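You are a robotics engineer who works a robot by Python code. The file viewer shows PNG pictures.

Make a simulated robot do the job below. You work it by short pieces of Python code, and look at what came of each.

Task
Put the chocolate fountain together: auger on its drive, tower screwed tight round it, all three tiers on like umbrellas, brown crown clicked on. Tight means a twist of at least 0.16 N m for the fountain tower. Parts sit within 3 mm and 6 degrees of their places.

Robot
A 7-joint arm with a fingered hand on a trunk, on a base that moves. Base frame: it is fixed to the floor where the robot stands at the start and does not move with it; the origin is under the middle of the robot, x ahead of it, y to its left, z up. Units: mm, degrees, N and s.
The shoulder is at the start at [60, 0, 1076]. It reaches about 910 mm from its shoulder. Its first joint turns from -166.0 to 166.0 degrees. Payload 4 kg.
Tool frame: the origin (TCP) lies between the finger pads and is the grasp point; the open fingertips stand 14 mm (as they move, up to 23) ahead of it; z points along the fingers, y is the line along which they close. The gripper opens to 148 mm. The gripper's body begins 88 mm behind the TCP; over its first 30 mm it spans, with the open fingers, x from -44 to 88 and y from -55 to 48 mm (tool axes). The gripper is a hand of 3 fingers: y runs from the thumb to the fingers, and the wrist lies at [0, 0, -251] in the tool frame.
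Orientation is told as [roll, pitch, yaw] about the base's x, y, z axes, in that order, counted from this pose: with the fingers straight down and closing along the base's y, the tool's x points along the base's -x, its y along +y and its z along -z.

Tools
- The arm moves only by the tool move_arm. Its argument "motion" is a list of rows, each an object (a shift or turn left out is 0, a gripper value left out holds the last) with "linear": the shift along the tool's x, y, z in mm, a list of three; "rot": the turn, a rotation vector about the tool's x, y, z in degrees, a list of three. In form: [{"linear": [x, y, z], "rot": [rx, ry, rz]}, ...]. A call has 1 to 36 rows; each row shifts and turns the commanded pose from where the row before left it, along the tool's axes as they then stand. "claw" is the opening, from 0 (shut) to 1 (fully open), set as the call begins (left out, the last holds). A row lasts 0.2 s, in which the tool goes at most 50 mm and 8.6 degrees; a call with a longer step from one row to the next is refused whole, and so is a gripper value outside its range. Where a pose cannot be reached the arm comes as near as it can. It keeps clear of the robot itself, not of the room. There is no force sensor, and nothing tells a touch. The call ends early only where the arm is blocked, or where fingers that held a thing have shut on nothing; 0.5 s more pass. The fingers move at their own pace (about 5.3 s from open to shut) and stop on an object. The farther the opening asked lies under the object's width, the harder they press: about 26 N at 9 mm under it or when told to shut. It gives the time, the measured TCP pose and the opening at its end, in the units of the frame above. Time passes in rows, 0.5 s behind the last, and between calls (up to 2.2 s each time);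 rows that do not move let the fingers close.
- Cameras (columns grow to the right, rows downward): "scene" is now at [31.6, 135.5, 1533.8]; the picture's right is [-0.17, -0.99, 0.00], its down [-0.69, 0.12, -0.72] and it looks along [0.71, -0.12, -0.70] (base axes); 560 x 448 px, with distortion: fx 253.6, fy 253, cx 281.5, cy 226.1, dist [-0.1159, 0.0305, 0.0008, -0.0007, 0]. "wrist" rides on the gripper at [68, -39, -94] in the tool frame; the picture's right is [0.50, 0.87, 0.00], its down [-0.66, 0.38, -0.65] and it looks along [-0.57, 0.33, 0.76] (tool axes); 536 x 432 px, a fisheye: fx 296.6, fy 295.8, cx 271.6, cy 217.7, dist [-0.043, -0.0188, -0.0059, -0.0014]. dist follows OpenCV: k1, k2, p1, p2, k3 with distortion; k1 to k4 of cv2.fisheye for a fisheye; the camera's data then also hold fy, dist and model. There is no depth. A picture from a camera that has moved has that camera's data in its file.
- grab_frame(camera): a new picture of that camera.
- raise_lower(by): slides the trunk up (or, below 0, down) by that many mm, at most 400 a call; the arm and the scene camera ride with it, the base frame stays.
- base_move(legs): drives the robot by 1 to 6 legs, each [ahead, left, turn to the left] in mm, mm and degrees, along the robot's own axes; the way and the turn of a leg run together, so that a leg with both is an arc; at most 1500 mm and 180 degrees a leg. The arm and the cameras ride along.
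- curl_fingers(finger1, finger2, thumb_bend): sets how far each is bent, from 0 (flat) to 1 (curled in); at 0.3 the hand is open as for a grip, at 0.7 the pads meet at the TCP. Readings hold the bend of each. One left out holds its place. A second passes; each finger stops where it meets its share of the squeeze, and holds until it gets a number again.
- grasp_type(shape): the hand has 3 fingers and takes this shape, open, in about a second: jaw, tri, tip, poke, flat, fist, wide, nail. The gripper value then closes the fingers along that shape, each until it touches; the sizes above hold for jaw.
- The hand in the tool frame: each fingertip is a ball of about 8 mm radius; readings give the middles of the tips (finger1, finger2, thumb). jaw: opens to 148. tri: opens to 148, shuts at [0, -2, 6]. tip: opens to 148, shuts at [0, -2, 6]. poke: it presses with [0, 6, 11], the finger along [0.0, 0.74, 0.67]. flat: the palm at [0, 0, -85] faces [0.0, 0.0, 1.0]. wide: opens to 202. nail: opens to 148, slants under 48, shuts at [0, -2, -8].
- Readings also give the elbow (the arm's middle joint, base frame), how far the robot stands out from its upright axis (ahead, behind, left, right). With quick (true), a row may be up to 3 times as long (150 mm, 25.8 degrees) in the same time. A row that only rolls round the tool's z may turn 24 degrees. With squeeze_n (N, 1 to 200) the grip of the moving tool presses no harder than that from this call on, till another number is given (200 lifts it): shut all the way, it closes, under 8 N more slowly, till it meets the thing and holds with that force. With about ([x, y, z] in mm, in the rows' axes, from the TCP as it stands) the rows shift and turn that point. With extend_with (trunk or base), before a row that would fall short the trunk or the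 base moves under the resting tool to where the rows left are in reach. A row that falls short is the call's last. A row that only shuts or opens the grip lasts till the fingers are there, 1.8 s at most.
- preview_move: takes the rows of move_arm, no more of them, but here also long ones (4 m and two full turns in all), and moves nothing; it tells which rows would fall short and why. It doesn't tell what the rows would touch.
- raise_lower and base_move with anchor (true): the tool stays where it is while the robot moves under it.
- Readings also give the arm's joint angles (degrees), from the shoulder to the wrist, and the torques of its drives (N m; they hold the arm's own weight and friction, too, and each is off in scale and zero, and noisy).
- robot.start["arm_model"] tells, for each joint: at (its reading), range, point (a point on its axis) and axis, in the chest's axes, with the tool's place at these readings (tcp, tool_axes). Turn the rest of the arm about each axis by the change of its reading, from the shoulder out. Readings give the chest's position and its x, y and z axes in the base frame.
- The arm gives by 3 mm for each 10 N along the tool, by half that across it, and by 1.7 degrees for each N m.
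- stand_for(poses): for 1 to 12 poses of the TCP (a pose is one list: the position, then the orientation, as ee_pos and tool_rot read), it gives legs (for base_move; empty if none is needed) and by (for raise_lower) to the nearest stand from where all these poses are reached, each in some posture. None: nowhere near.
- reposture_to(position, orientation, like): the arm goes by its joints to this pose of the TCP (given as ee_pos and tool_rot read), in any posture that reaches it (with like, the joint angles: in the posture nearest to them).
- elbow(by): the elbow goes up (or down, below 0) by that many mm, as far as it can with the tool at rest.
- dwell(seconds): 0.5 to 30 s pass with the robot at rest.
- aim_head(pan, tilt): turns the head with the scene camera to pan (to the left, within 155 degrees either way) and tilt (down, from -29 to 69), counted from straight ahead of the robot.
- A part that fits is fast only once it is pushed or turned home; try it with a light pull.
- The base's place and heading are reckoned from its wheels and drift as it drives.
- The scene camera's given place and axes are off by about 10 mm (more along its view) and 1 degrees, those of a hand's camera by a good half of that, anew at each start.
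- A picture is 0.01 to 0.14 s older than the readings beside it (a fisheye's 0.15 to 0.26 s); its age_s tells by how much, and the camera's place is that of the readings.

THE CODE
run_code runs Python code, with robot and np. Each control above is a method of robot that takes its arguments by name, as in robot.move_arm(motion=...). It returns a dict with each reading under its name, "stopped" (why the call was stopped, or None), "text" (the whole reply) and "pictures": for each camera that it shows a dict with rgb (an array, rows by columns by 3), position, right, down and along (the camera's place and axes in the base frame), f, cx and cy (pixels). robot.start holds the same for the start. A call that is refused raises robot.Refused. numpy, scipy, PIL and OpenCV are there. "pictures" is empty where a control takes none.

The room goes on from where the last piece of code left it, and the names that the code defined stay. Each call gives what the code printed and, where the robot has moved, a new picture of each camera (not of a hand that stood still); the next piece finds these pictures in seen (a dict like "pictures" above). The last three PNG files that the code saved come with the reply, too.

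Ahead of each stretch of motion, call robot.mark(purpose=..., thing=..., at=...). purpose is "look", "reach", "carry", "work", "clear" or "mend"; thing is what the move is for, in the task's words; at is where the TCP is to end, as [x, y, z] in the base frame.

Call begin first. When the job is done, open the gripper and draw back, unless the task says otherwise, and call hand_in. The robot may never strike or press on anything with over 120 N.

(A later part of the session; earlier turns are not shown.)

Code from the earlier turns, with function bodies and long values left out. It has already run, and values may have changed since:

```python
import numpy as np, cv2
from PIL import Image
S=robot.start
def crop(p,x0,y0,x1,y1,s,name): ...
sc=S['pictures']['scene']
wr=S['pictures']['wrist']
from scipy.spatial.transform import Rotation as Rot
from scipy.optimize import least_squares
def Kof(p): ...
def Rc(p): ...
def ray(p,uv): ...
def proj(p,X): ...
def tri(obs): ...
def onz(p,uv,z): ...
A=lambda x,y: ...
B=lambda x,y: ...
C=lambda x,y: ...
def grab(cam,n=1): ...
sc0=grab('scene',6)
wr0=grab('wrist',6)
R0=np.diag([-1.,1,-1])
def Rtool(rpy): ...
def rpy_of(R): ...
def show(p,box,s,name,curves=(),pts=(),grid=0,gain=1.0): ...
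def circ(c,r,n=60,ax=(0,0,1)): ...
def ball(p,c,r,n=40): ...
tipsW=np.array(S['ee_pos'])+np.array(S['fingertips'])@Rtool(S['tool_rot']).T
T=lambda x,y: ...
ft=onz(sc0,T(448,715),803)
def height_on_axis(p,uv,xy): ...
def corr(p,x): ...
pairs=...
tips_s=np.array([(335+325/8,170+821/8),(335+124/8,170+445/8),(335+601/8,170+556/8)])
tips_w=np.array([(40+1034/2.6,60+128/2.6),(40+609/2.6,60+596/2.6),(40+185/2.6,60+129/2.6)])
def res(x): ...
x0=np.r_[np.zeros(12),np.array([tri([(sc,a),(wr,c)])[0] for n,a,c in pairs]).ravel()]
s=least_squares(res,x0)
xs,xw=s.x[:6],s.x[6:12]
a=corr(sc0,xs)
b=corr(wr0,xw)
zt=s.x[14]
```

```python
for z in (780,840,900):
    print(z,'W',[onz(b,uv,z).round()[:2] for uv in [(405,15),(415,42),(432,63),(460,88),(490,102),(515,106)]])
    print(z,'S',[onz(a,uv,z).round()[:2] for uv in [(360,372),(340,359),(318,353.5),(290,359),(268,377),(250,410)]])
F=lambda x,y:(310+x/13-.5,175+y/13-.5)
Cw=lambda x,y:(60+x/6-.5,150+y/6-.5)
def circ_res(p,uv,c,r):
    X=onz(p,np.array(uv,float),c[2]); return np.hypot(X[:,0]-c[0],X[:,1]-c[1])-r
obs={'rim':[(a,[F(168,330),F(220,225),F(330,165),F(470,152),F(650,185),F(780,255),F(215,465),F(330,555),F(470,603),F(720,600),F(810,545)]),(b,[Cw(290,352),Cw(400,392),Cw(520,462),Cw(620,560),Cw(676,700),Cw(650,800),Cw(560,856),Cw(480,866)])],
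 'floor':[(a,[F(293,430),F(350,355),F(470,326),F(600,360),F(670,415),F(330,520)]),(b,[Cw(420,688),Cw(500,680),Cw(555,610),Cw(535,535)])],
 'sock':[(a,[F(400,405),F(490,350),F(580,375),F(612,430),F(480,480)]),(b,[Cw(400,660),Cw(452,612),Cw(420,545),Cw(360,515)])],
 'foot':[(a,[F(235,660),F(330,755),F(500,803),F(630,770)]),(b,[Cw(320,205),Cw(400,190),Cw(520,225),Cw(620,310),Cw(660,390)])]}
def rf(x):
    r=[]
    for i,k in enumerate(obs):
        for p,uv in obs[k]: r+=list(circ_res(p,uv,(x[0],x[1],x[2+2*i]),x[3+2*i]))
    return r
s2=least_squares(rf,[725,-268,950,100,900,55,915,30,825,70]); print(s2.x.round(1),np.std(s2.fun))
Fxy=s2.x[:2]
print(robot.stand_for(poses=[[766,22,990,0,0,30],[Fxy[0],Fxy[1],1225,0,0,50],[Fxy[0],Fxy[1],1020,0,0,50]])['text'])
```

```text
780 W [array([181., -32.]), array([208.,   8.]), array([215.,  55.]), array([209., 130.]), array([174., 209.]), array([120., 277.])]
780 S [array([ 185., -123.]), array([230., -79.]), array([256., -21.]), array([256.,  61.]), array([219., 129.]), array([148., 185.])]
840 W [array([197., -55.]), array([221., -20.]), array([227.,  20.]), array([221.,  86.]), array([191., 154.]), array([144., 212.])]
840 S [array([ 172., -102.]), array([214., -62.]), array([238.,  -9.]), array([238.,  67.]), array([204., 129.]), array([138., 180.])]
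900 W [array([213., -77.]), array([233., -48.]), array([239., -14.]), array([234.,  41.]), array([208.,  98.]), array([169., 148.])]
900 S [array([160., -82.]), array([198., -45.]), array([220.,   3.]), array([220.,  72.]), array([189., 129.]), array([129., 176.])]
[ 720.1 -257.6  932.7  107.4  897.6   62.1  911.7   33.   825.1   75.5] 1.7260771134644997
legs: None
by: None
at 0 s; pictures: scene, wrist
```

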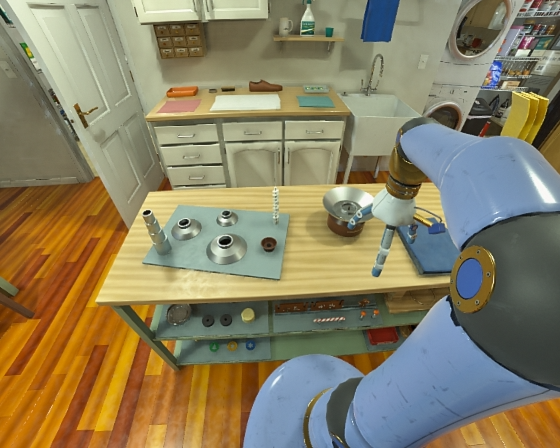

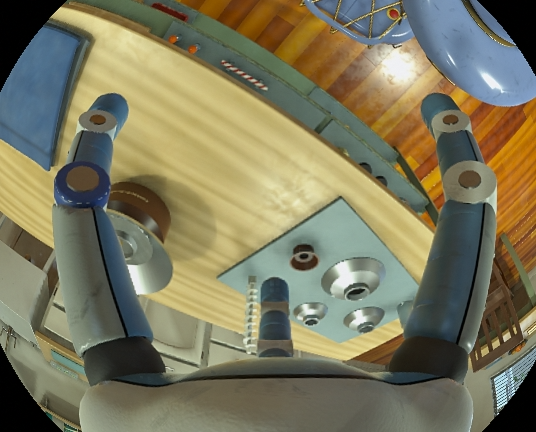

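```python
for ps in ([[766,22,990,0,0,30]],[[720,-258,1020,0,0,50]],[[720,-258,1100,0,0,50]],[[720,-258,1150,0,0,50]],[[720,-258,1190,0,0,50]],[[720,-258,1225,0,0,50]],[[691,452,950,0,0,50]],[[787,378,880,0,0,50]],[[821,216,875,0,0,50]]):
    print(ps,robot.stand_for(poses=ps)['text'].replace('\n',' '))
p0=np.array(S['ee_pos'])
for h,z in [(520,1146),(550,1146),(575,1146),(600,1146),(600,1080),(620,850),(650,850)]:
    tgt=np.array([60+h*np.cos(-.28),h*np.sin(-.28),z])
    r=robot.preview_move(motion=[{'linear':list(R0.T@(tgt-p0)),'rot':[0,0,-40]}]); print(h,z,r['text'])
print(r.keys())
```

```text
[[766, 22, 990, 0, 0, 30]] legs: [[150.0, 0.0, 0.0]] by: 0.0
[[720, -258, 1020, 0, 0, 50]] legs: [[150.0, -225.0, 0.0]] by: 0.0
[[720, -258, 1100, 0, 0, 50]] legs: [[150.0, -225.0, 0.0]] by: 0.0
[[720, -258, 1150, 0, 0, 50]] legs: [[150.0, -225.0, 0.0]] by: 0.0
[[720, -258, 1190, 0, 0, 50]] legs: [[150.0, -225.0, 0.0]] by: 0.0
[[720, -258, 1225, 0, 0, 50]] legs: None by: None
[[691, 452, 950, 0, 0, 50]] legs: [[150.0, 300.0, 0.0]] by: 0.0
[[787, 378, 880, 0, 0, 50]] legs: [[225.0, 375.0, 0.0]] by: 0.0
[[821, 216, 875, 0, 0, 50]] legs: [[225.0, 375.0, 0.0]] by: 0.0
520 1146 every row is in reach
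fingertips at the last pose, as now bent (base frame): [[479.0, -157.0, 1139.0], [588.0, -66.0, 1139.0], [613.0, -206.0, 1139.0]]
550 1146 every row is in reach
fingertips at the last pose, as now bent (base frame): [[508.0, -165.0, 1139.0], [617.0, -74.0, 1139.0], [642.0, -214.0, 1139.0]]
575 1146 every row is in reach
fingertips at the last pose, as now bent (base frame): [[532.0, -172.0, 1139.0], [641.0, -81.0, 1139.0], [666.0, -221.0, 1139.0]]
600 1146 would fall short: row 1 (row 1: joint 6 at its end (1 is at the shoulder); short by 18.0 mm and 2.0 degrees; the last pose is in reach with the trunk moved by 50.0 mm; with extend_with the robot looks for a place from which the rows are in reach)
fingertips at the last pose, as now bent (base frame): [[556.0, -179.0, 1139.0], [665.0, -88.0, 1139.0], [690.0, -228.0, 1139.0]]
600 1080 every row is in reach
fingertips at the last pose, as now bent (base frame): [[556.0, -179.0, 1073.0], [665.0, -88.0, 1073.0], [690.0, -228.0, 1073.0]]
620 850 every row is in reach
fingertips at the last pose, as now bent (base frame): [[575.0, -185.0, 843.0], [684.0, -93.0, 843.0], [709.0, -233.0, 843.0]]
650 850 every row is in reach
fingertips at the last pose, as now bent (base frame): [[604.0, -193.0, 843.0], [713.0, -102.0, 843.0], [738.0, -241.0, 843.0]]
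dict_keys(['stopped', 'text', 'every row is in reach', 'fingertips at the last pose, as now bent (base frame)', 'pictures'])
at 0 s; pictures: scene, wrist
```

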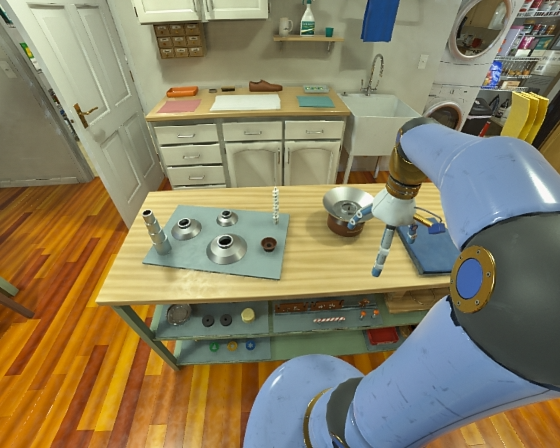

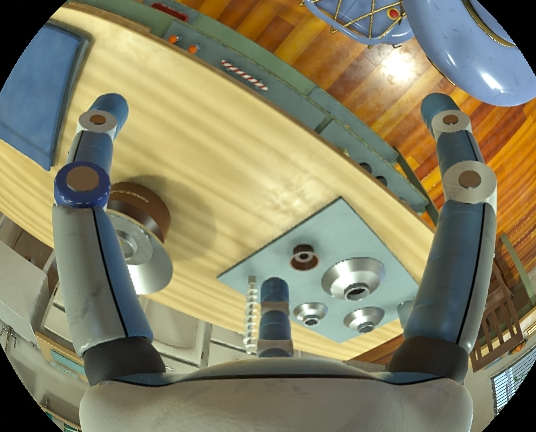

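```python
V={'s0':sc0,'w0':wr0}; RD={'0':S}
def brief(r):
    print({k:r[k] for k in ('stopped','time','ee_pos','tool_rot','gripper_width','bend','fingertips','joint angles','joint torques','elbow','chest position','robot x, y, heading') if k in r})
def snap(tag,r,n=4):
    V['s'+tag]=grab('scene',n); V['w'+tag]=grab('wrist',n); RD[tag]=r
robot.mark(purpose='reach',thing='auger',at=[766,22,1000])
r=robot.raise_lower(by=78); brief(r); snap('1',r)
r=robot.base_move(legs=[[174,32,0]]); print(r['text']); snap('2',r)
```

```text
{'stopped': None, 'time': 1.5, 'ee_pos': [363.6, -155.1, 1190.2], 'tool_rot': [0.0, 0.0, 0.0], 'gripper_width': 148.1, 'bend': [0.3, 0.3, 0.3], 'fingertips': [[71.1, 41.0, 6.2], [-71.9, 41.0, 5.8], [-0.1, -81.9, 5.8]], 'joint angles': [-31.7, -5.1, -55.4, 108.3, -4.3, 74.7, -112.5], 'joint torques': [0.05, -3.19, 0.46, -6.88, -0.14, 0.11, 0.03], 'elbow': [66.1, -33.2, 1488.7], 'chest position': [1.0, -1.9, 1155.2], 'robot x, y, heading': [1.2, -2.9, -0.0]}
time: 3.6
ee_pos: [538.5, -122.4, 1190.2]
tool_rot: [0.0, 0.0, 0.1]
gripper_width: 148.1
shape: jaw
bend: [0.3, 0.3, 0.3]
fingertips: [[71.1, 41.0, 6.2], [-71.9, 41.0, 5.8], [-0.1, -81.9, 5.8]]
joint angles: [-31.7, -5.1, -55.4, 108.2, -4.3, 74.7, -112.4]
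joint torques: [0.25, -3.17, 0.03, -6.58, -0.1, 0.01, 0.04]
elbow: [240.1, 0.8, 1490.7]
trunk travel left (down, up): [-589.0, 1.0]
robot x, y, heading: [170.0, 30.6, 0.2]
stands out: [447.0, 326.0, 325.0, 293.0]
chest position: [173.7, 32.6, 1153.5]
chest axes: [[1.0, 0.0013, -0.0002], [-0.0013, 1.0, -0.0003], [0.0002, 0.0003, 1.0]]
head pan, tilt: [-9.6, 44.1]
at 4 s; pictures: scene, wrist
```

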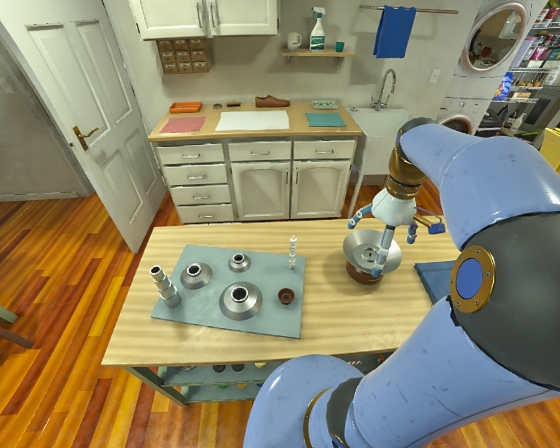

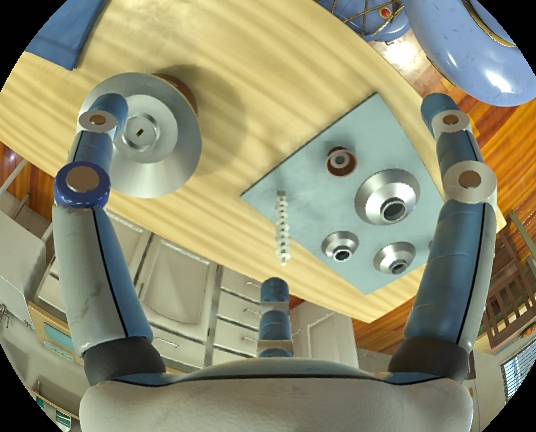

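```python
show(V['w2'],(105,95,185,170),13,'a.png',grid=10)
show(V['w2'],(250,135,425,285),7,'b.png',grid=10)
show(V['s2'],(140,225,320,345),7,'c.png',grid=10)
```

```text
at 4 s; pictures: a.png, b.png, c.png
```

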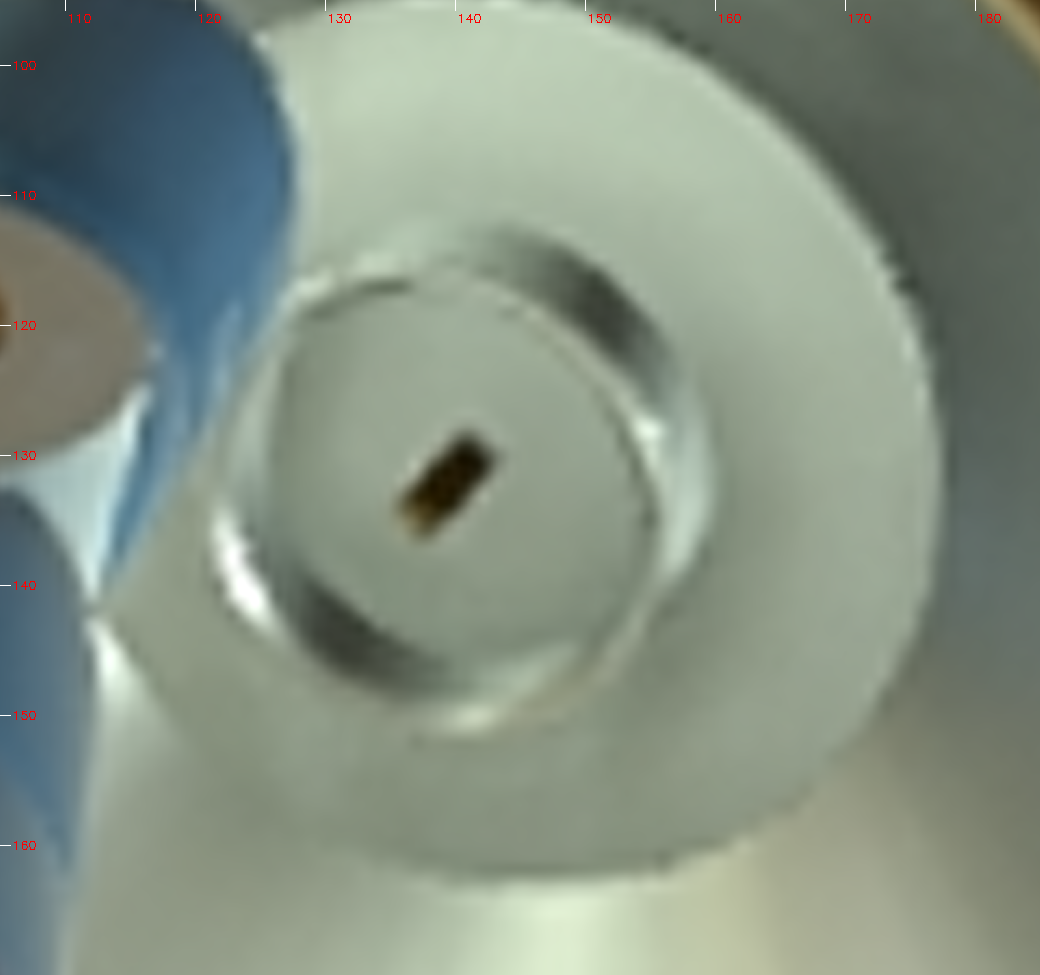

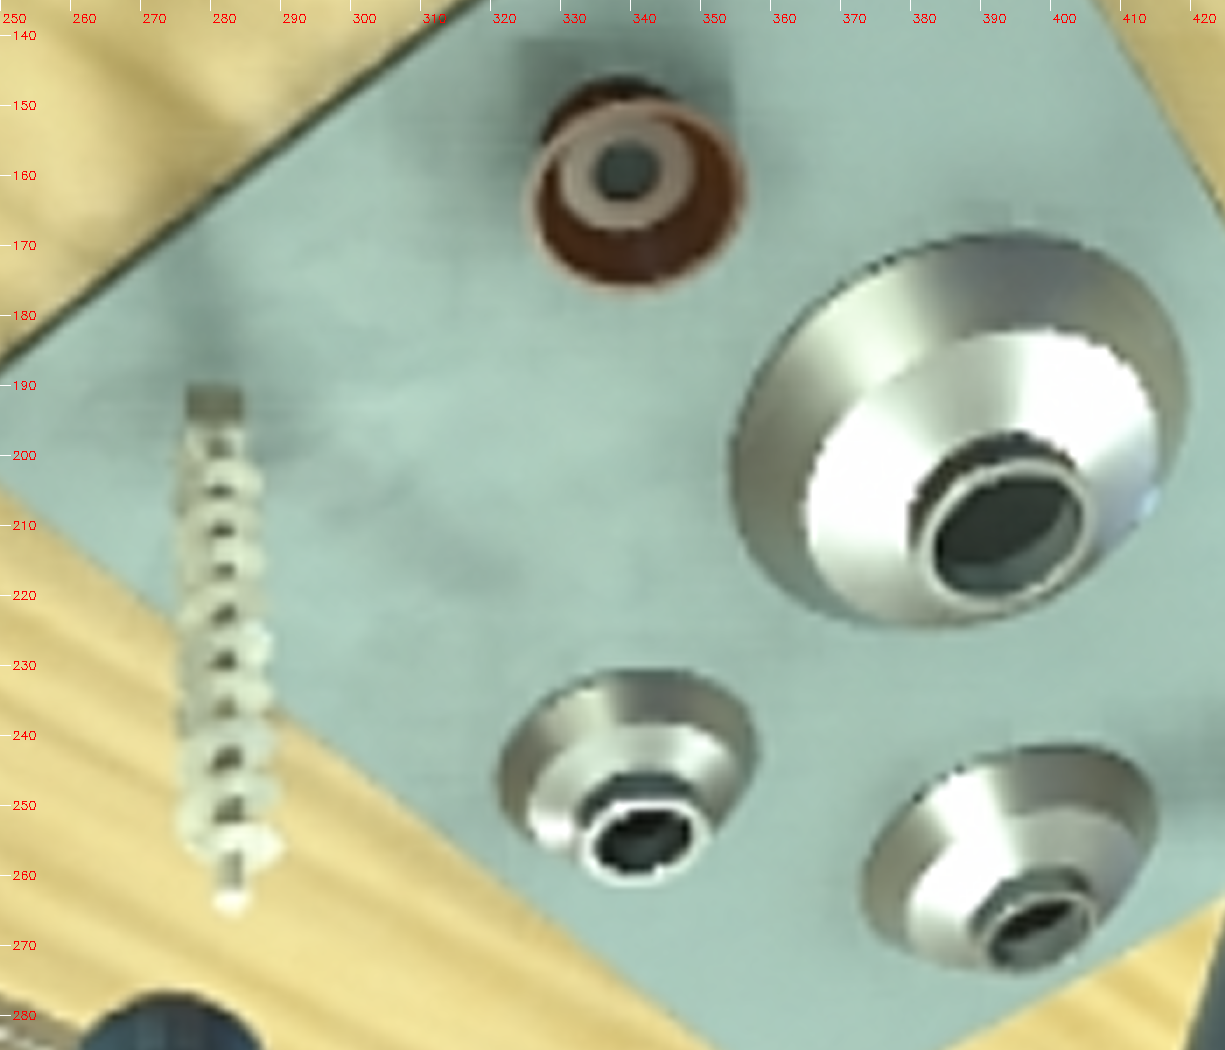

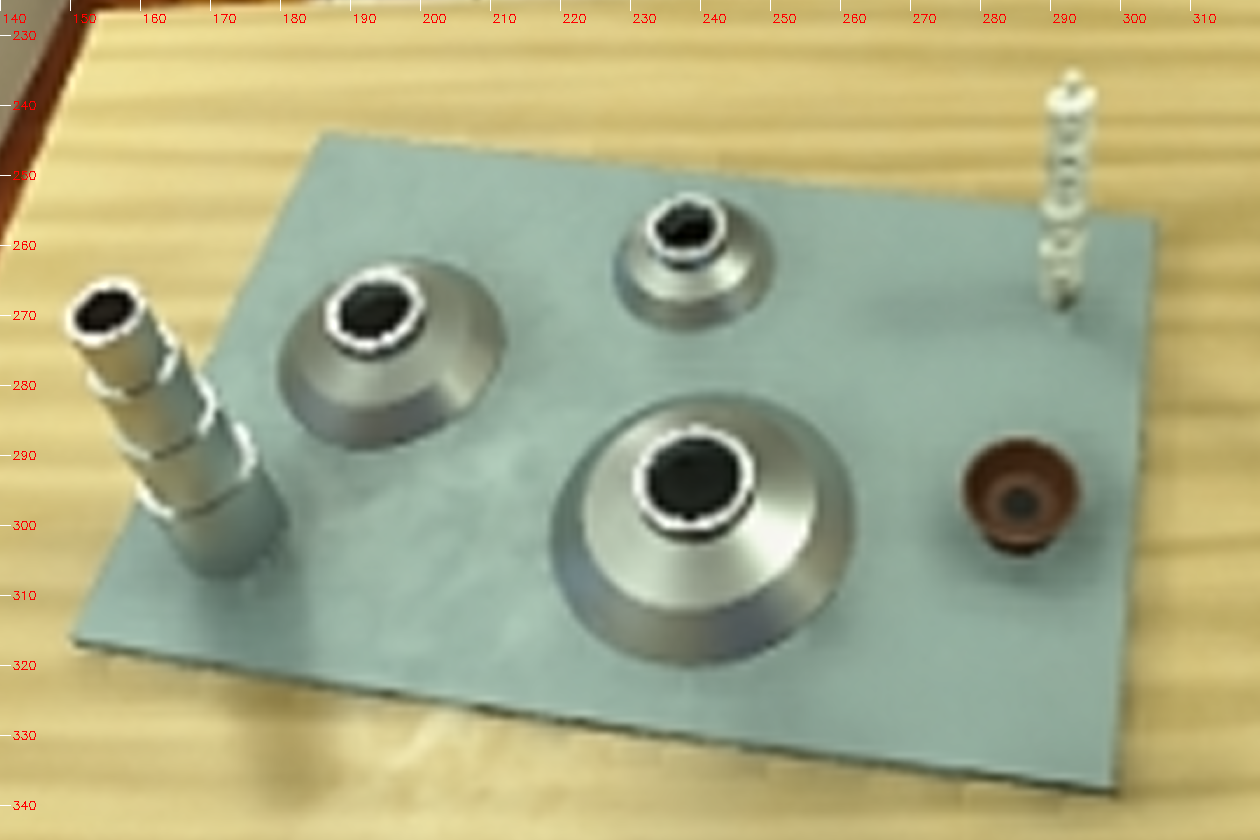

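```python
from scipy.ndimage import map_coordinates
CAMT=np.array([68.,-39,-94])
def orth(R): U,_,Vt=np.linalg.svd(R); return U@Vt
e=np.radians(49.2); c30,s30=np.cos(np.pi/6),.5
RCT=np.array([[s30,c30,0],[-np.sin(e)*c30,np.sin(e)*s30,-np.cos(e)],[-np.cos(e)*c30,np.cos(e)*s30,np.sin(e)]]).T
def toolpose(tag):
    r=RD[tag]; R=Rtool(r['tool_rot']); p=np.array(r['ee_pos'],float)
    if 'w'+tag in V:
        w=V['w'+tag]; R=orth(R+orth(Rc(w))@RCT.T); p=.6*p+.4*(w['position']-R@CAMT)
    return p,R
PAR={'xs':xs.copy(),'xw':xw.copy(),'zm':np.array([828.]),'st0':np.zeros(3),
 'big':np.array([657.,220]),'mid':np.array([787.,378]),'small':np.array([821.,216]),'crown':np.array([636.,67]),'tower':np.array([691.,452]),'F':Fxy.copy(),'aug':np.array([765.7,22]),
 'big.rim':np.array([0,67.]),'big.in':np.array([45,20.5]),'mid.rim':np.array([0,54.]),'mid.in':np.array([39,17.5]),'small.rim':np.array([0,41.]),'small.in':np.array([33,14.5]),
 'crown.top':np.array([30,27.]),'tower.in':np.array([183,11.5]),'F.rim':np.array([105,107.]),'F.floor':np.array([70,62.]),
 'mat':np.array([[808.8,-43.4],[953.9,432.3],[642,526],[496.9,50.8]]).ravel(),'aug.top':np.array([180.]),'F.pin':np.array([85.])}
STN={'0':'st0','1':'st0'}
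def tool_of(tag,P=None):
    P=P or PAR; p,R=toolpose(tag); d=P.get('d.w'+tag,np.zeros(6))
    return p+d[:3],Rot.from_rotvec(np.radians(d[3:])).as_matrix()@R
def cam(key,P=None):
    P=P or PAR; tag=key[1:]; q=dict(V[key])
    if key[0]=='w':
        p,R=tool_of(tag,P); pos=p+R@CAMT; R=R@RCT; x=P['xw']
    else:
        d=P.get('d.'+key,np.zeros(6)); pos=q['position']+d[:3]; R=Rot.from_rotvec(np.radians(d[3:])).as_matrix()@orth(Rc(q)); x=P['xs']
    pos=pos+R@x[:3]; R=R@Rot.from_rotvec(np.radians(x[3:])).as_matrix()
    if tag in STN:
        s=P[STN[tag]]; Rz=Rot.from_euler('z',s[2],degrees=True).as_matrix(); pos=Rz@pos+[s[0],s[1],0]; R=Rz@R
    q['position']=pos; q['right'],q['down'],q['along']=R.T; return q
def segdist(o,D,L,a,b):   # min distance of rays (o,D,len L) to the segment a-b
    pts=a+np.linspace(0,1,12)[:,None]*(b-a); w=pts-o; t=np.clip(D@w.T,0,L[:,None])
    return np.sqrt(np.maximum((w**2).sum(1)[None]-2*t*(D@w.T)+t*t,0)).min(1)
def visible(key,X,extra=()):
    c=cam(key); tag=key[1:]; p,R=tool_of(tag); o=c['position']; D=X-o; L=np.linalg.norm(D,axis=1); D=D/L[:,None]; ok=np.ones(len(X),bool)
    caps=list(extra)
    for t in RD[tag]['fingertips']:
        t=np.array(t); r=np.hypot(*t[:2]); u=np.r_[t[:2]/r,0]; k=u*(38+.48*r)+[0,0,t[2]-35]; b0=u*35+[0,0,-88]
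        caps+=[(p+R@t,p+R@k,12),(p+R@k,p+R@b0,15)]
    uv=proj(c,X); H,W=c['rgb'].shape[:2]
    ok&=(uv[:,0]>5)&(uv[:,0]<W-5)&(uv[:,1]>5)&(uv[:,1]<H-5)
    if key[0]=='s': caps+=[(p-R[:,2]*110,p-R[:,2]*251,55),(p-R[:,2]*251,np.array(RD[tag]['elbow']),65),(p+R@CAMT,p+R@(CAMT*1.2),25)]
    else: ok&=(uv[:,1]<352)&(np.hypot(uv[:,0]-271.6,uv[:,1]-217.7)<280)
    for a_,b_,r in caps: ok&=segdist(o,D,L,np.array(a_,float),np.array(b_,float))>r
    return ok
def find_edges(c,X,Xn,w=2.5,sign=0,thr=8):
    uv=proj(c,X); tg=proj(c,Xn[0])-uv; tg/=np.linalg.norm(tg,axis=1)[:,None]; n=np.c_[tg[:,1],-tg[:,0]]
    n*=np.sign(((proj(c,Xn[1])-uv)*n).sum(1))[:,None]
    ts=np.arange(-w-.5,w+.51,.1); pts=uv[:,None]+ts[None,:,None]*n[:,None]
    prof=np.stack([np.mean([map_coordinates(c['rgb'][...,k],[pts[...,1]+o*tg[:,1:2],pts[...,0]+o*tg[:,0:1]],order=3,mode='nearest') for o in(-.7,0,.7)],0) for k in range(3)],-1)
    g=prof[:,10:]-prof[:,:-10]; g=np.linalg.norm(g,axis=2)/1.73 if sign==0 else sign*g.mean(2)
    i=g.argmax(1); ok=(i>0)&(i<g.shape[1]-1)&(g.max(1)>thr)
    return uv+ts[5:-5][i][:,None]*n,ok
OBS={}; PTS={}
def cdef(name,P=None):
    P=P or PAR; return np.r_[P[name.split('.')[0]],P['zm'][0]+P[name][0]],P[name][1]
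def measure(key,names,w=2.5,extra=()):
    c=cam(key)
    for nm in names:
        if nm.startswith('mat'):
            i=int(nm[3]); M=np.c_[PAR['mat'].reshape(4,2),np.full(4,PAR['zm'][0])]; a_,b_=M[i],M[(i+1)%4]
            X=a_+np.linspace(.03,.97,30)[:,None]*(b_-a_); t=(b_-a_)/np.linalg.norm(b_-a_); n=np.cross(t,[0,0,1]); n*=np.sign(n@(a_-M.mean(0)))
            front=n@(c['position']-a_)>60
            uv,ok=find_edges(c,X,(X+t,X+n),w,-1 if front else 0)
        else:
            ce,r=cdef(nm); X=circ(ce,r,40 if r>35 else 24); n=(X-ce)/r
            uv,ok=find_edges(c,X,(X+.1*np.cross([0,0,1],n),X+n),w,1 if nm.endswith('.in') else 0)
            if nm.endswith('.rim') and nm[0]!='F':
                d=c['position']-X; d/=np.linalg.norm(d,axis=1)[:,None]; ok&=((n*.72+[0,0,.69])*d).sum(1)>.06
                ct,rt=cdef(nm.split('.')[0]+'.in'); ok&=np.linalg.norm(onz(c,proj(c,X),ct[2])-ct,axis=1)>rt+12
        ok&=visible(key,X,extra)
        if ok.sum()>=6: OBS[key,nm]=uv[ok]
        else: OBS.pop((key,nm),None)
def obs_res(c,nm,uv,P):
    if nm.startswith('mat'):
        i=int(nm[3]); M=np.c_[P['mat'].reshape(4,2),np.full(4,P['zm'][0])]; n=np.cross(M[i]-c['position'],M[(i+1)%4]-c['position']); n/=np.linalg.norm(n)
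        return ray(c,uv)@n*c['f']
    ce,r=cdef(nm,P); d=ray(c,uv); o=c['position']; X=o+d*((ce[2]-o[2])/d[:,2])[:,None]; u=X-ce; u/=np.linalg.norm(u,axis=1)[:,None]
    n=np.cross(ce+r*u-o,np.cross([0,0,1],u)); n/=np.linalg.norm(n,axis=1)[:,None]
    return (d*n).sum(1)*c['f']
EXTRA=[]
def allres(P,only=None):
    out={}
    keys=sorted({k for k,_ in OBS}|{k for k,_ in PTS}); cams={}
    def gc(k):
        if k not in cams: cams[k]=cam(k,P)
        return cams[k]
    def hit(k,nm): return only is None or only in('zm',nm,nm.split('.')[0],nm[:3],'d.'+k,'x'+k[0],STN.get(k[1:]),'d.w'+k[1:] if nm=='tips' else None)
    for (k,nm),uv in OBS.items():
        if hit(k,nm):
            r=obs_res(gc(k),nm,uv,P); m=np.sum(r*WT[k,nm])/np.sum(WT[k,nm]); out[k,nm]=np.r_[(r-m)*np.sqrt(WT[k,nm])/.4,m/.3]
    for (k,nm),(uv,sg) in PTS.items():
        if hit(k,nm):
            if nm=='tips':
                p,R=tool_of(k[1:],P); X=p+np.array(RD[k[1:]]['fingertips'])@R.T
            else: X=np.r_[P[nm.split('.')[0]],P['zm'][0]+P[nm][0]]
            out[k,nm]=np.nan_to_num((proj(gc(k),X)-uv).ravel()/sg)
    pr=[P['xs']/[7,7,12,.8,.8,.8],P['xw']/[6,6,9,.6,.6,.6],P['st0']/[3,3,.3]]+[P[k]/[.7,.7,.7,.05,.05,.05] if k[2]=='w' else P[k]/[1,1,1,.07,.07,.07] for k in sorted(P) if k.startswith('d.')]
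    pr+=[[(P[k][0]-1)/.7 for k in('big.rim','mid.rim','small.rim')]]+[f(P) for f in EXTRA]
    out['prior']=np.concatenate(pr); return out
WT={}
def solve(it=4,verbose=True):
    for k,_ in list(OBS)+list(PTS): PAR.setdefault('d.'+k,np.zeros(6))
    names=sorted(PAR); idx={}; n=0
    for k in names: idx[k]=n; n+=len(PAR[k])
    for i in range(it):
        for (k,nm),uv in OBS.items():
            r=obs_res(cam(k),nm,uv,PAR); WT[k,nm]=1/(1+((r-np.median(r))/(1.5 if i==0 else .5))**2)
        r0=allres(PAR); off={}; m=0
        for k,v in r0.items(): off[k]=m; m+=len(v)
        J=np.zeros((m,n))
        for k in names:
            for j in range(len(PAR[k])):
                P=dict(PAR); P[k]=PAR[k].astype(float).copy(); P[k][j]+=1e-3
                for kk,v in allres(P,k).items(): J[off[kk]:off[kk]+len(v),idx[k]+j]=(v-r0[kk])/1e-3
        rv=np.concatenate(list(r0.values())); Cv=np.linalg.inv(J.T@J+1e-4*np.eye(n)); dx=-Cv@J.T@rv
        for k in names: PAR[k]=PAR[k]+dx[idx[k]:idx[k]+len(PAR[k])]
    sd=np.sqrt(np.diag(Cv)); print('rms',np.sqrt(np.mean(rv**2)).round(2),m)
    if verbose:
        for k in names: print(k,PAR[k].round(2),'+-',sd[idx[k]:idx[k]+len(PAR[k])].round(2) if not k.startswith('d.') else '')
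def model_curves(names):
    out=[]
    for nm in names:
        if nm.startswith('mat'):
            i=int(nm[3]); M=np.c_[PAR['mat'].reshape(4,2),np.full(4,PAR['zm'][0])]; out.append(M[i]+np.linspace(0,1,60)[:,None]*(M[(i+1)%4]-M[i]))
        else: out.append(circ(*cdef(nm),40))
    return out
np.set_printoptions(suppress=True,linewidth=160)
PTS['s2','tips']=(tips_s,1.); PTS['w2','tips']=(tips_w,2.)
W2=lambda x,y:(250+x/7,135+y/7); S2=lambda x,y:(140+x/7,225+y/7)
PTS['w2','aug.top']=(W2(231,902),.3); PTS['s2','aug.top']=(S2(1073,76),.4); PTS['w2','F.pin']=((105+415/13,95+522/13),.4)
tmp={('w2','big.in'):W2(1007,535),('w2','mid.in'):W2(1040,930),('w2','small.in'):W2(643,840),('w2','crown.top'):W2(637,197),
 ('s2','big.in'):S2(692,478),('s2','mid.in'):S2(374,309),('s2','small.in'):S2(686,226),('s2','crown.top'):S2(1021,492),('s2','tower.in'):S2(105,311),('s0','tower.in'):T(222,232)}
for n_,a_,c_ in pairs[3:7]:
    nm=n_+('.top' if n_=='crown' else '.in'); tmp['s0',nm]=a_; tmp['w0',nm]=c_
for k,v in tmp.items(): PTS[k]=(v,.4)
for nm in('rim','floor'):
    OBS['s0','F.'+nm]=np.array(obs[nm][0][1]); OBS['w0','F.'+nm]=np.array(obs[nm][1][1])
OBS['w2','F.floor']=np.array([(105+x/13,95+y/13) for x,y in[(600,20),(800,160),(940,440),(850,735),(560,882),(400,868)]])
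solve(3,False)
for k in tmp: PTS.pop(k)
ALL=['big.rim','big.in','mid.rim','mid.in','small.rim','small.in','crown.top','tower.in','F.rim','F.floor','mat0','mat1','mat2','mat3']
for w in(3,1.5):
    for k in V: measure(k,ALL,w)
    solve(3,w<2)
show(cam('w2'),(70,60,470,310),3.2,'a.png',model_curves(ALL)); show(cam('s2'),(140,215,420,345),4.6,'b.png',model_curves(ALL))
```

```text
rms 0.45 136
rms 0.57 2034
rms 0.49 2117
F [ 716.09 -252.67] +- [2.25 1.63]
F.floor [72.05 60.35] +- [1.31 0.56]
F.pin [89.43] +- [1.77]
F.rim [105.49 104.71] +- [1.39 0.83]
aug [762.46  24.83] +- [2.89 2.2 ]
aug.top [177.77] +- [2.27]
big [656.86 223.26] +- [2.48 3.03]
big.in [45.3  22.96] +- [0.58 0.39]
big.rim [ 2.05 74.84] +- [0.45 0.66]
crown [634.62  70.45] +- [1.92 2.  ]
crown.top [28.46 26.41] +- [0.72 0.38]
d.s0 [-0.4  -0.19  0.39 -0.02 -0.01  0.  ] +- 
d.s1 [ 0.17 -0.15  0.38 -0.01  0.   -0.02] +- 
d.s2 [ 0.26  0.25 -0.74  0.03  0.01  0.01] +- 
d.w0 [-0.24  0.36 -0.19  0.01 -0.01  0.02] +- 
d.w1 [ 0.33 -0.16  0.5  -0.01 -0.01 -0.02] +- 
d.w2 [-0.1  -0.16 -0.33 -0.    0.02 -0.  ] +- 
mat [809.14 -40.33 951.06 432.73 640.78 528.69 497.12  54.9 ] +- [2.94 2.01 4.82 5.15 3.72 5.4  1.51 1.84]
mid [784.76 381.69] +- [3.68 4.38]
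mid.in [39.23 18.99] +- [0.59 0.49]
mid.rim [ 1.18 59.85] +- [0.51 0.64]
small [817.62 218.97] +- [3.32 3.32]
small.in [33.97 15.45] +- [0.52 0.42]
small.rim [ 0.47 44.53] +- [0.45 0.52]
st0 [-0.39  0.77  0.12] +- [1.44 1.3  0.07]
tower [687.39 453.15] +- [3.88 4.71]
tower.in [184.93  11.67] +- [2.59 0.67]
xs [ 4.03 -2.44  1.22 -0.5   0.5  -0.07] +- [2.95 2.12 3.9  0.13 0.23 0.21]
xw [-1.72  9.4  -6.01 -0.26 -0.1   0.12] +- [0.79 0.63 1.02 0.1  0.21 0.22]
zm [828.73] +- [3.41]
at 4 s; pictures: a.png, b.png
```

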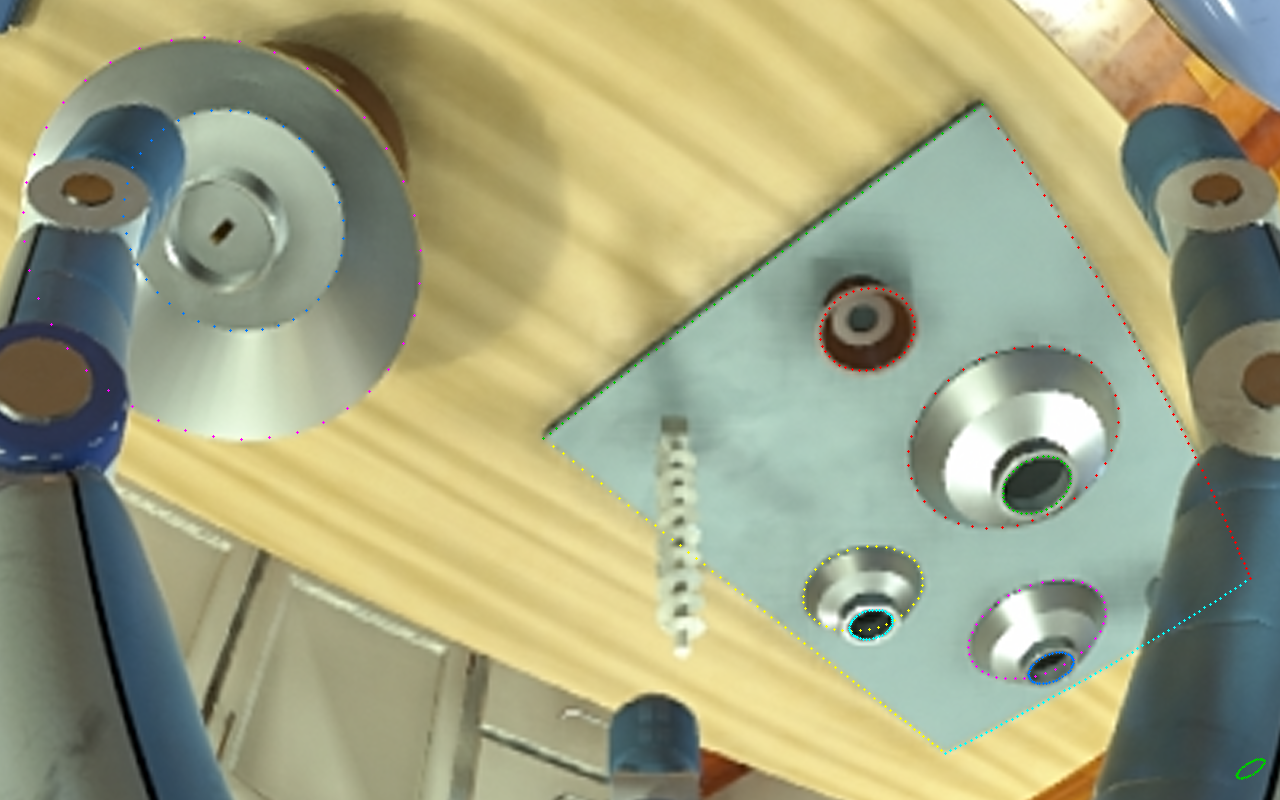

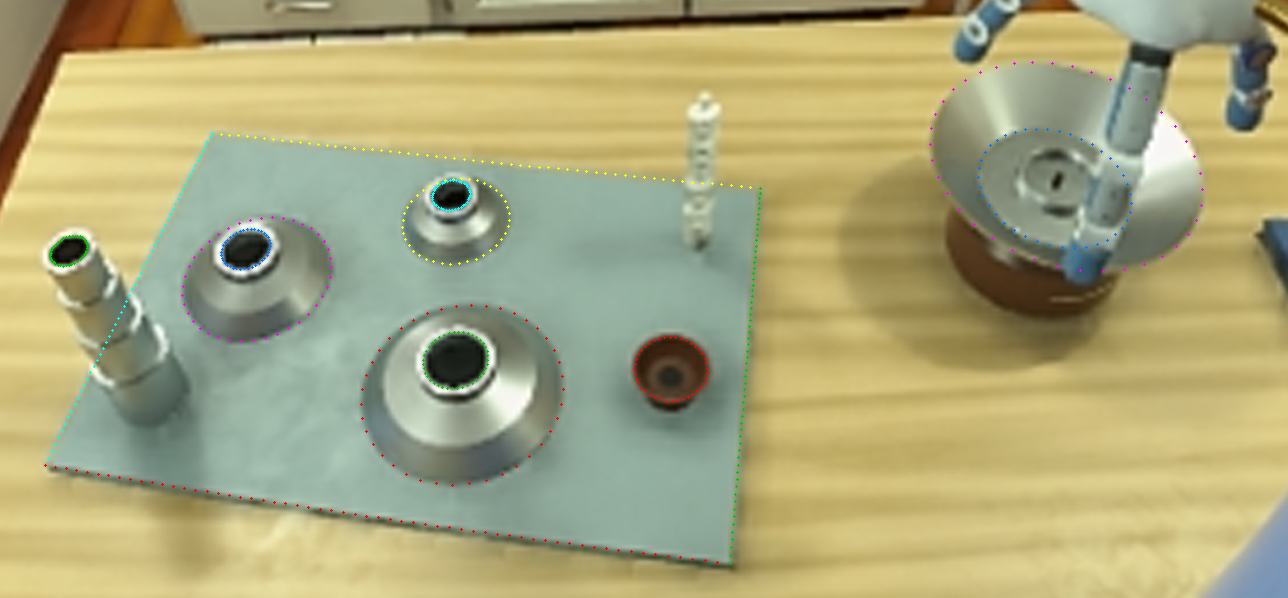

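```python
CMD={'p':tool_of('2')[0].copy(),'R':Rtool([0,0,0.07])}; LOG=[]
def path_rows(wps,yaw=None,R1=None,vmax=40,wmax=8.0,blend=40,nmin=1,rot_span=(0,1),start=None):
    p0,Ra=(CMD['p'],CMD['R']) if start is None else start
    pts=[p0]+[np.array(w,float) for w in wps]
    Rb=R1 if R1 is not None else Ra
    if yaw is not None:
        y0=rpy_of(Ra)[2]; y0=CMD.get('yaw',0)+(y0-CMD.get('yaw',0)+180)%360-180; dy=yaw-y0
    else: dy=0
    Rz=lambda a:Rot.from_euler('z',a,degrees=True).as_matrix()
    rem=Rot.from_matrix(Rb@(Rz(dy)@Ra).T).as_rotvec() if R1 is not None else np.zeros(3)
    poly=[pts[0]]
    for i in range(1,len(pts)-1):
        a_,b_,c_=pts[i-1],pts[i],pts[i+1]; la,lc=np.linalg.norm(a_-b_),np.linalg.norm(c_-b_); bl=blend[i-1] if np.ndim(blend) else blend
        A_=b_+(a_-b_)/la*min(bl,la/2); C_=b_+(c_-b_)/lc*min(bl,lc/2)
        poly+=[(1-t)**2*A_+2*t*(1-t)*b_+t*t*C_ for t in np.linspace(0,1,12)]
    poly=np.array(poly+[pts[-1]]); sl=np.r_[0,np.cumsum(np.linalg.norm(np.diff(poly,axis=0),axis=1)+1e-9)]
    n=nmin
    while True:
        wv=np.minimum(1,np.minimum(np.arange(1,n+1),np.arange(n,0,-1))/3.); f=np.cumsum(wv)/wv.sum()
        fr=np.clip((f-rot_span[0])/(rot_span[1]-rot_span[0]),0,1)
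        if np.diff(np.r_[0,f]).max()*sl[-1]<=vmax and np.diff(np.r_[0,fr]).max()*(abs(dy)+np.degrees(np.linalg.norm(rem)))<=wmax: break
        n+=1
    rows=[]; p,R=p0,Ra
    for fi,fj in zip(f,fr):
        q=np.array([np.interp(fi*sl[-1],sl,poly[:,k]) for k in range(3)]); Rn=Rot.from_rotvec(rem*fj).as_matrix()@Rz(dy*fj)@Ra
        rows.append({'linear':[round(float(v),4) for v in R.T@(q-p)],'rot':[round(float(v),4) for v in Rot.from_matrix(R.T@Rn).as_rotvec(degrees=True)]}); p,R=q,Rn
    return rows,p,R
def go(wps,yaw=None,claw=None,squeeze=None,hold=0,pv=False,quiet=False,**kw):
    rows,p,R=path_rows(wps,yaw,**kw); rows+=[{'linear':[0,0,0]}]*hold
    t=robot.preview_move(motion=rows)['text']
    if pv: print(len(rows),t); return
    if 'every row is in reach' not in t: raise RuntimeError(t)
    args={'motion':rows}
    if claw is not None: args['claw']=float(claw)
    if squeeze is not None: args['squeeze_n']=squeeze
    r=robot.move_arm(**args); CMD['p'],CMD['R']=p,R
    if yaw is not None: CMD['yaw']=yaw
    r['cmd']=(p.copy(),R.copy()); LOG.append({k:v for k,v in r.items() if k!='pictures'})
    print('rows',len(rows),'cmd',p.round(1),rpy_of(R).round(1),'err',(np.array(r['ee_pos'])-p).round(1),'rot',r['tool_rot'],'w',r['gripper_width'],'stopped',r['stopped'])
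    if not quiet: brief(r)
    return r
CMD['yaw']=0.07
robot.mark(purpose='reach',thing='auger',at=[762.5,25,1055])
r=go([[745,14,1110],[762.5,25,1055]],yaw=-90,claw=0.42,blend=60); snap('3',r)
print(r['text'])
```

```text
rows 14 cmd [ 762.5   25.  1055. ] [  0.   0. -90.] err [-0.5  0.3  1.1] rot [-0.2, 0.3, -90.1] w 62.3 stopped None
{'stopped': None, 'time': 6.8, 'ee_pos': [762.0, 25.3, 1056.1], 'tool_rot': [-0.2, 0.3, -90.1], 'gripper_width': 62.3, 'bend': [0.53, 0.53, 0.53], 'fingertips': [[33.9, 19.4, 6.3], [-33.6, 18.5, 5.5], [0.2, -39.3, 6.0]], 'joint angles': [-31.2, 45.3, -53.8, 80.6, 37.1, 72.9, -25.3], 'joint torques': [-0.11, -15.13, -4.78, -5.22, 0.0, -0.03, -0.04], 'elbow': [464.0, 140.5, 1375.9], 'chest position': [171.7, 32.0, 1155.3], 'robot x, y, heading': [169.7, 30.5, 0.2]}
time: 6.8
ee_pos: [762.0, 25.3, 1056.1]
tool_rot: [-0.2, 0.3, -90.1]
gripper_width: 62.3
shape: jaw
bend: [0.53, 0.53, 0.53]
fingertips: [[33.9, 19.4, 6.3], [-33.6, 18.5, 5.5], [0.2, -39.3, 6.0]]
joint angles: [-31.2, 45.3, -53.8, 80.6, 37.1, 72.9, -25.3]
joint torques: [-0.11, -15.13, -4.78, -5.22, 0.0, -0.03, -0.04]
elbow: [464.0, 140.5, 1375.9]
joints allow a turn about the tool's z of: [210.0, -170.0]
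trunk travel left (down, up): [-589.0, 1.0]
robot x, y, heading: [169.7, 30.5, 0.2]
stands out: [639.0, 325.0, 325.0, 293.0]
chest position: [171.7, 32.0, 1155.3]
chest axes: [[1.0, 0.0013, 0.0001], [-0.0013, 1.0, 0.0], [-0.0001, 0.0, 1.0]]
head pan, tilt: [-9.6, 44.1]
at 7 s; pictures: scene, wrist
```

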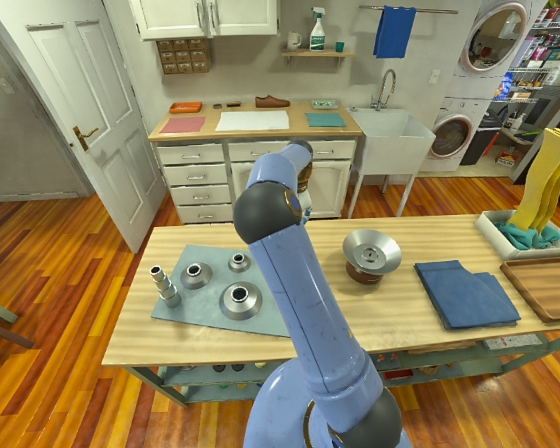

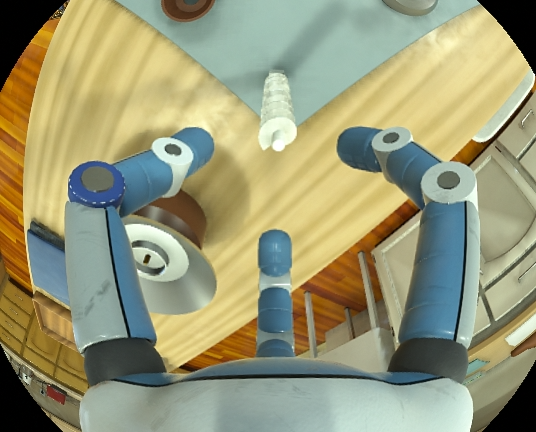

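```python
c=cam('w3'); p,R=tool_of('3')
show(c,(235,60,325,160),10,'a.png',pts=[np.r_[PAR['aug'],PAR['zm']+PAR['aug.top']],np.r_[PAR['aug'],PAR['zm']]],grid=10,gain=.9)
show(c,(120,210,230,325),9,'b.png',model_curves(['F.rim','F.floor']),grid=10)
show(c,(130,0,460,300),3.6,'c.png',model_curves(ALL)+[ball(c,p+R@t,8) for t in np.array(r['fingertips'])],grid=20)
```

```text
at 7 s; pictures: a.png, b.png, c.png
```

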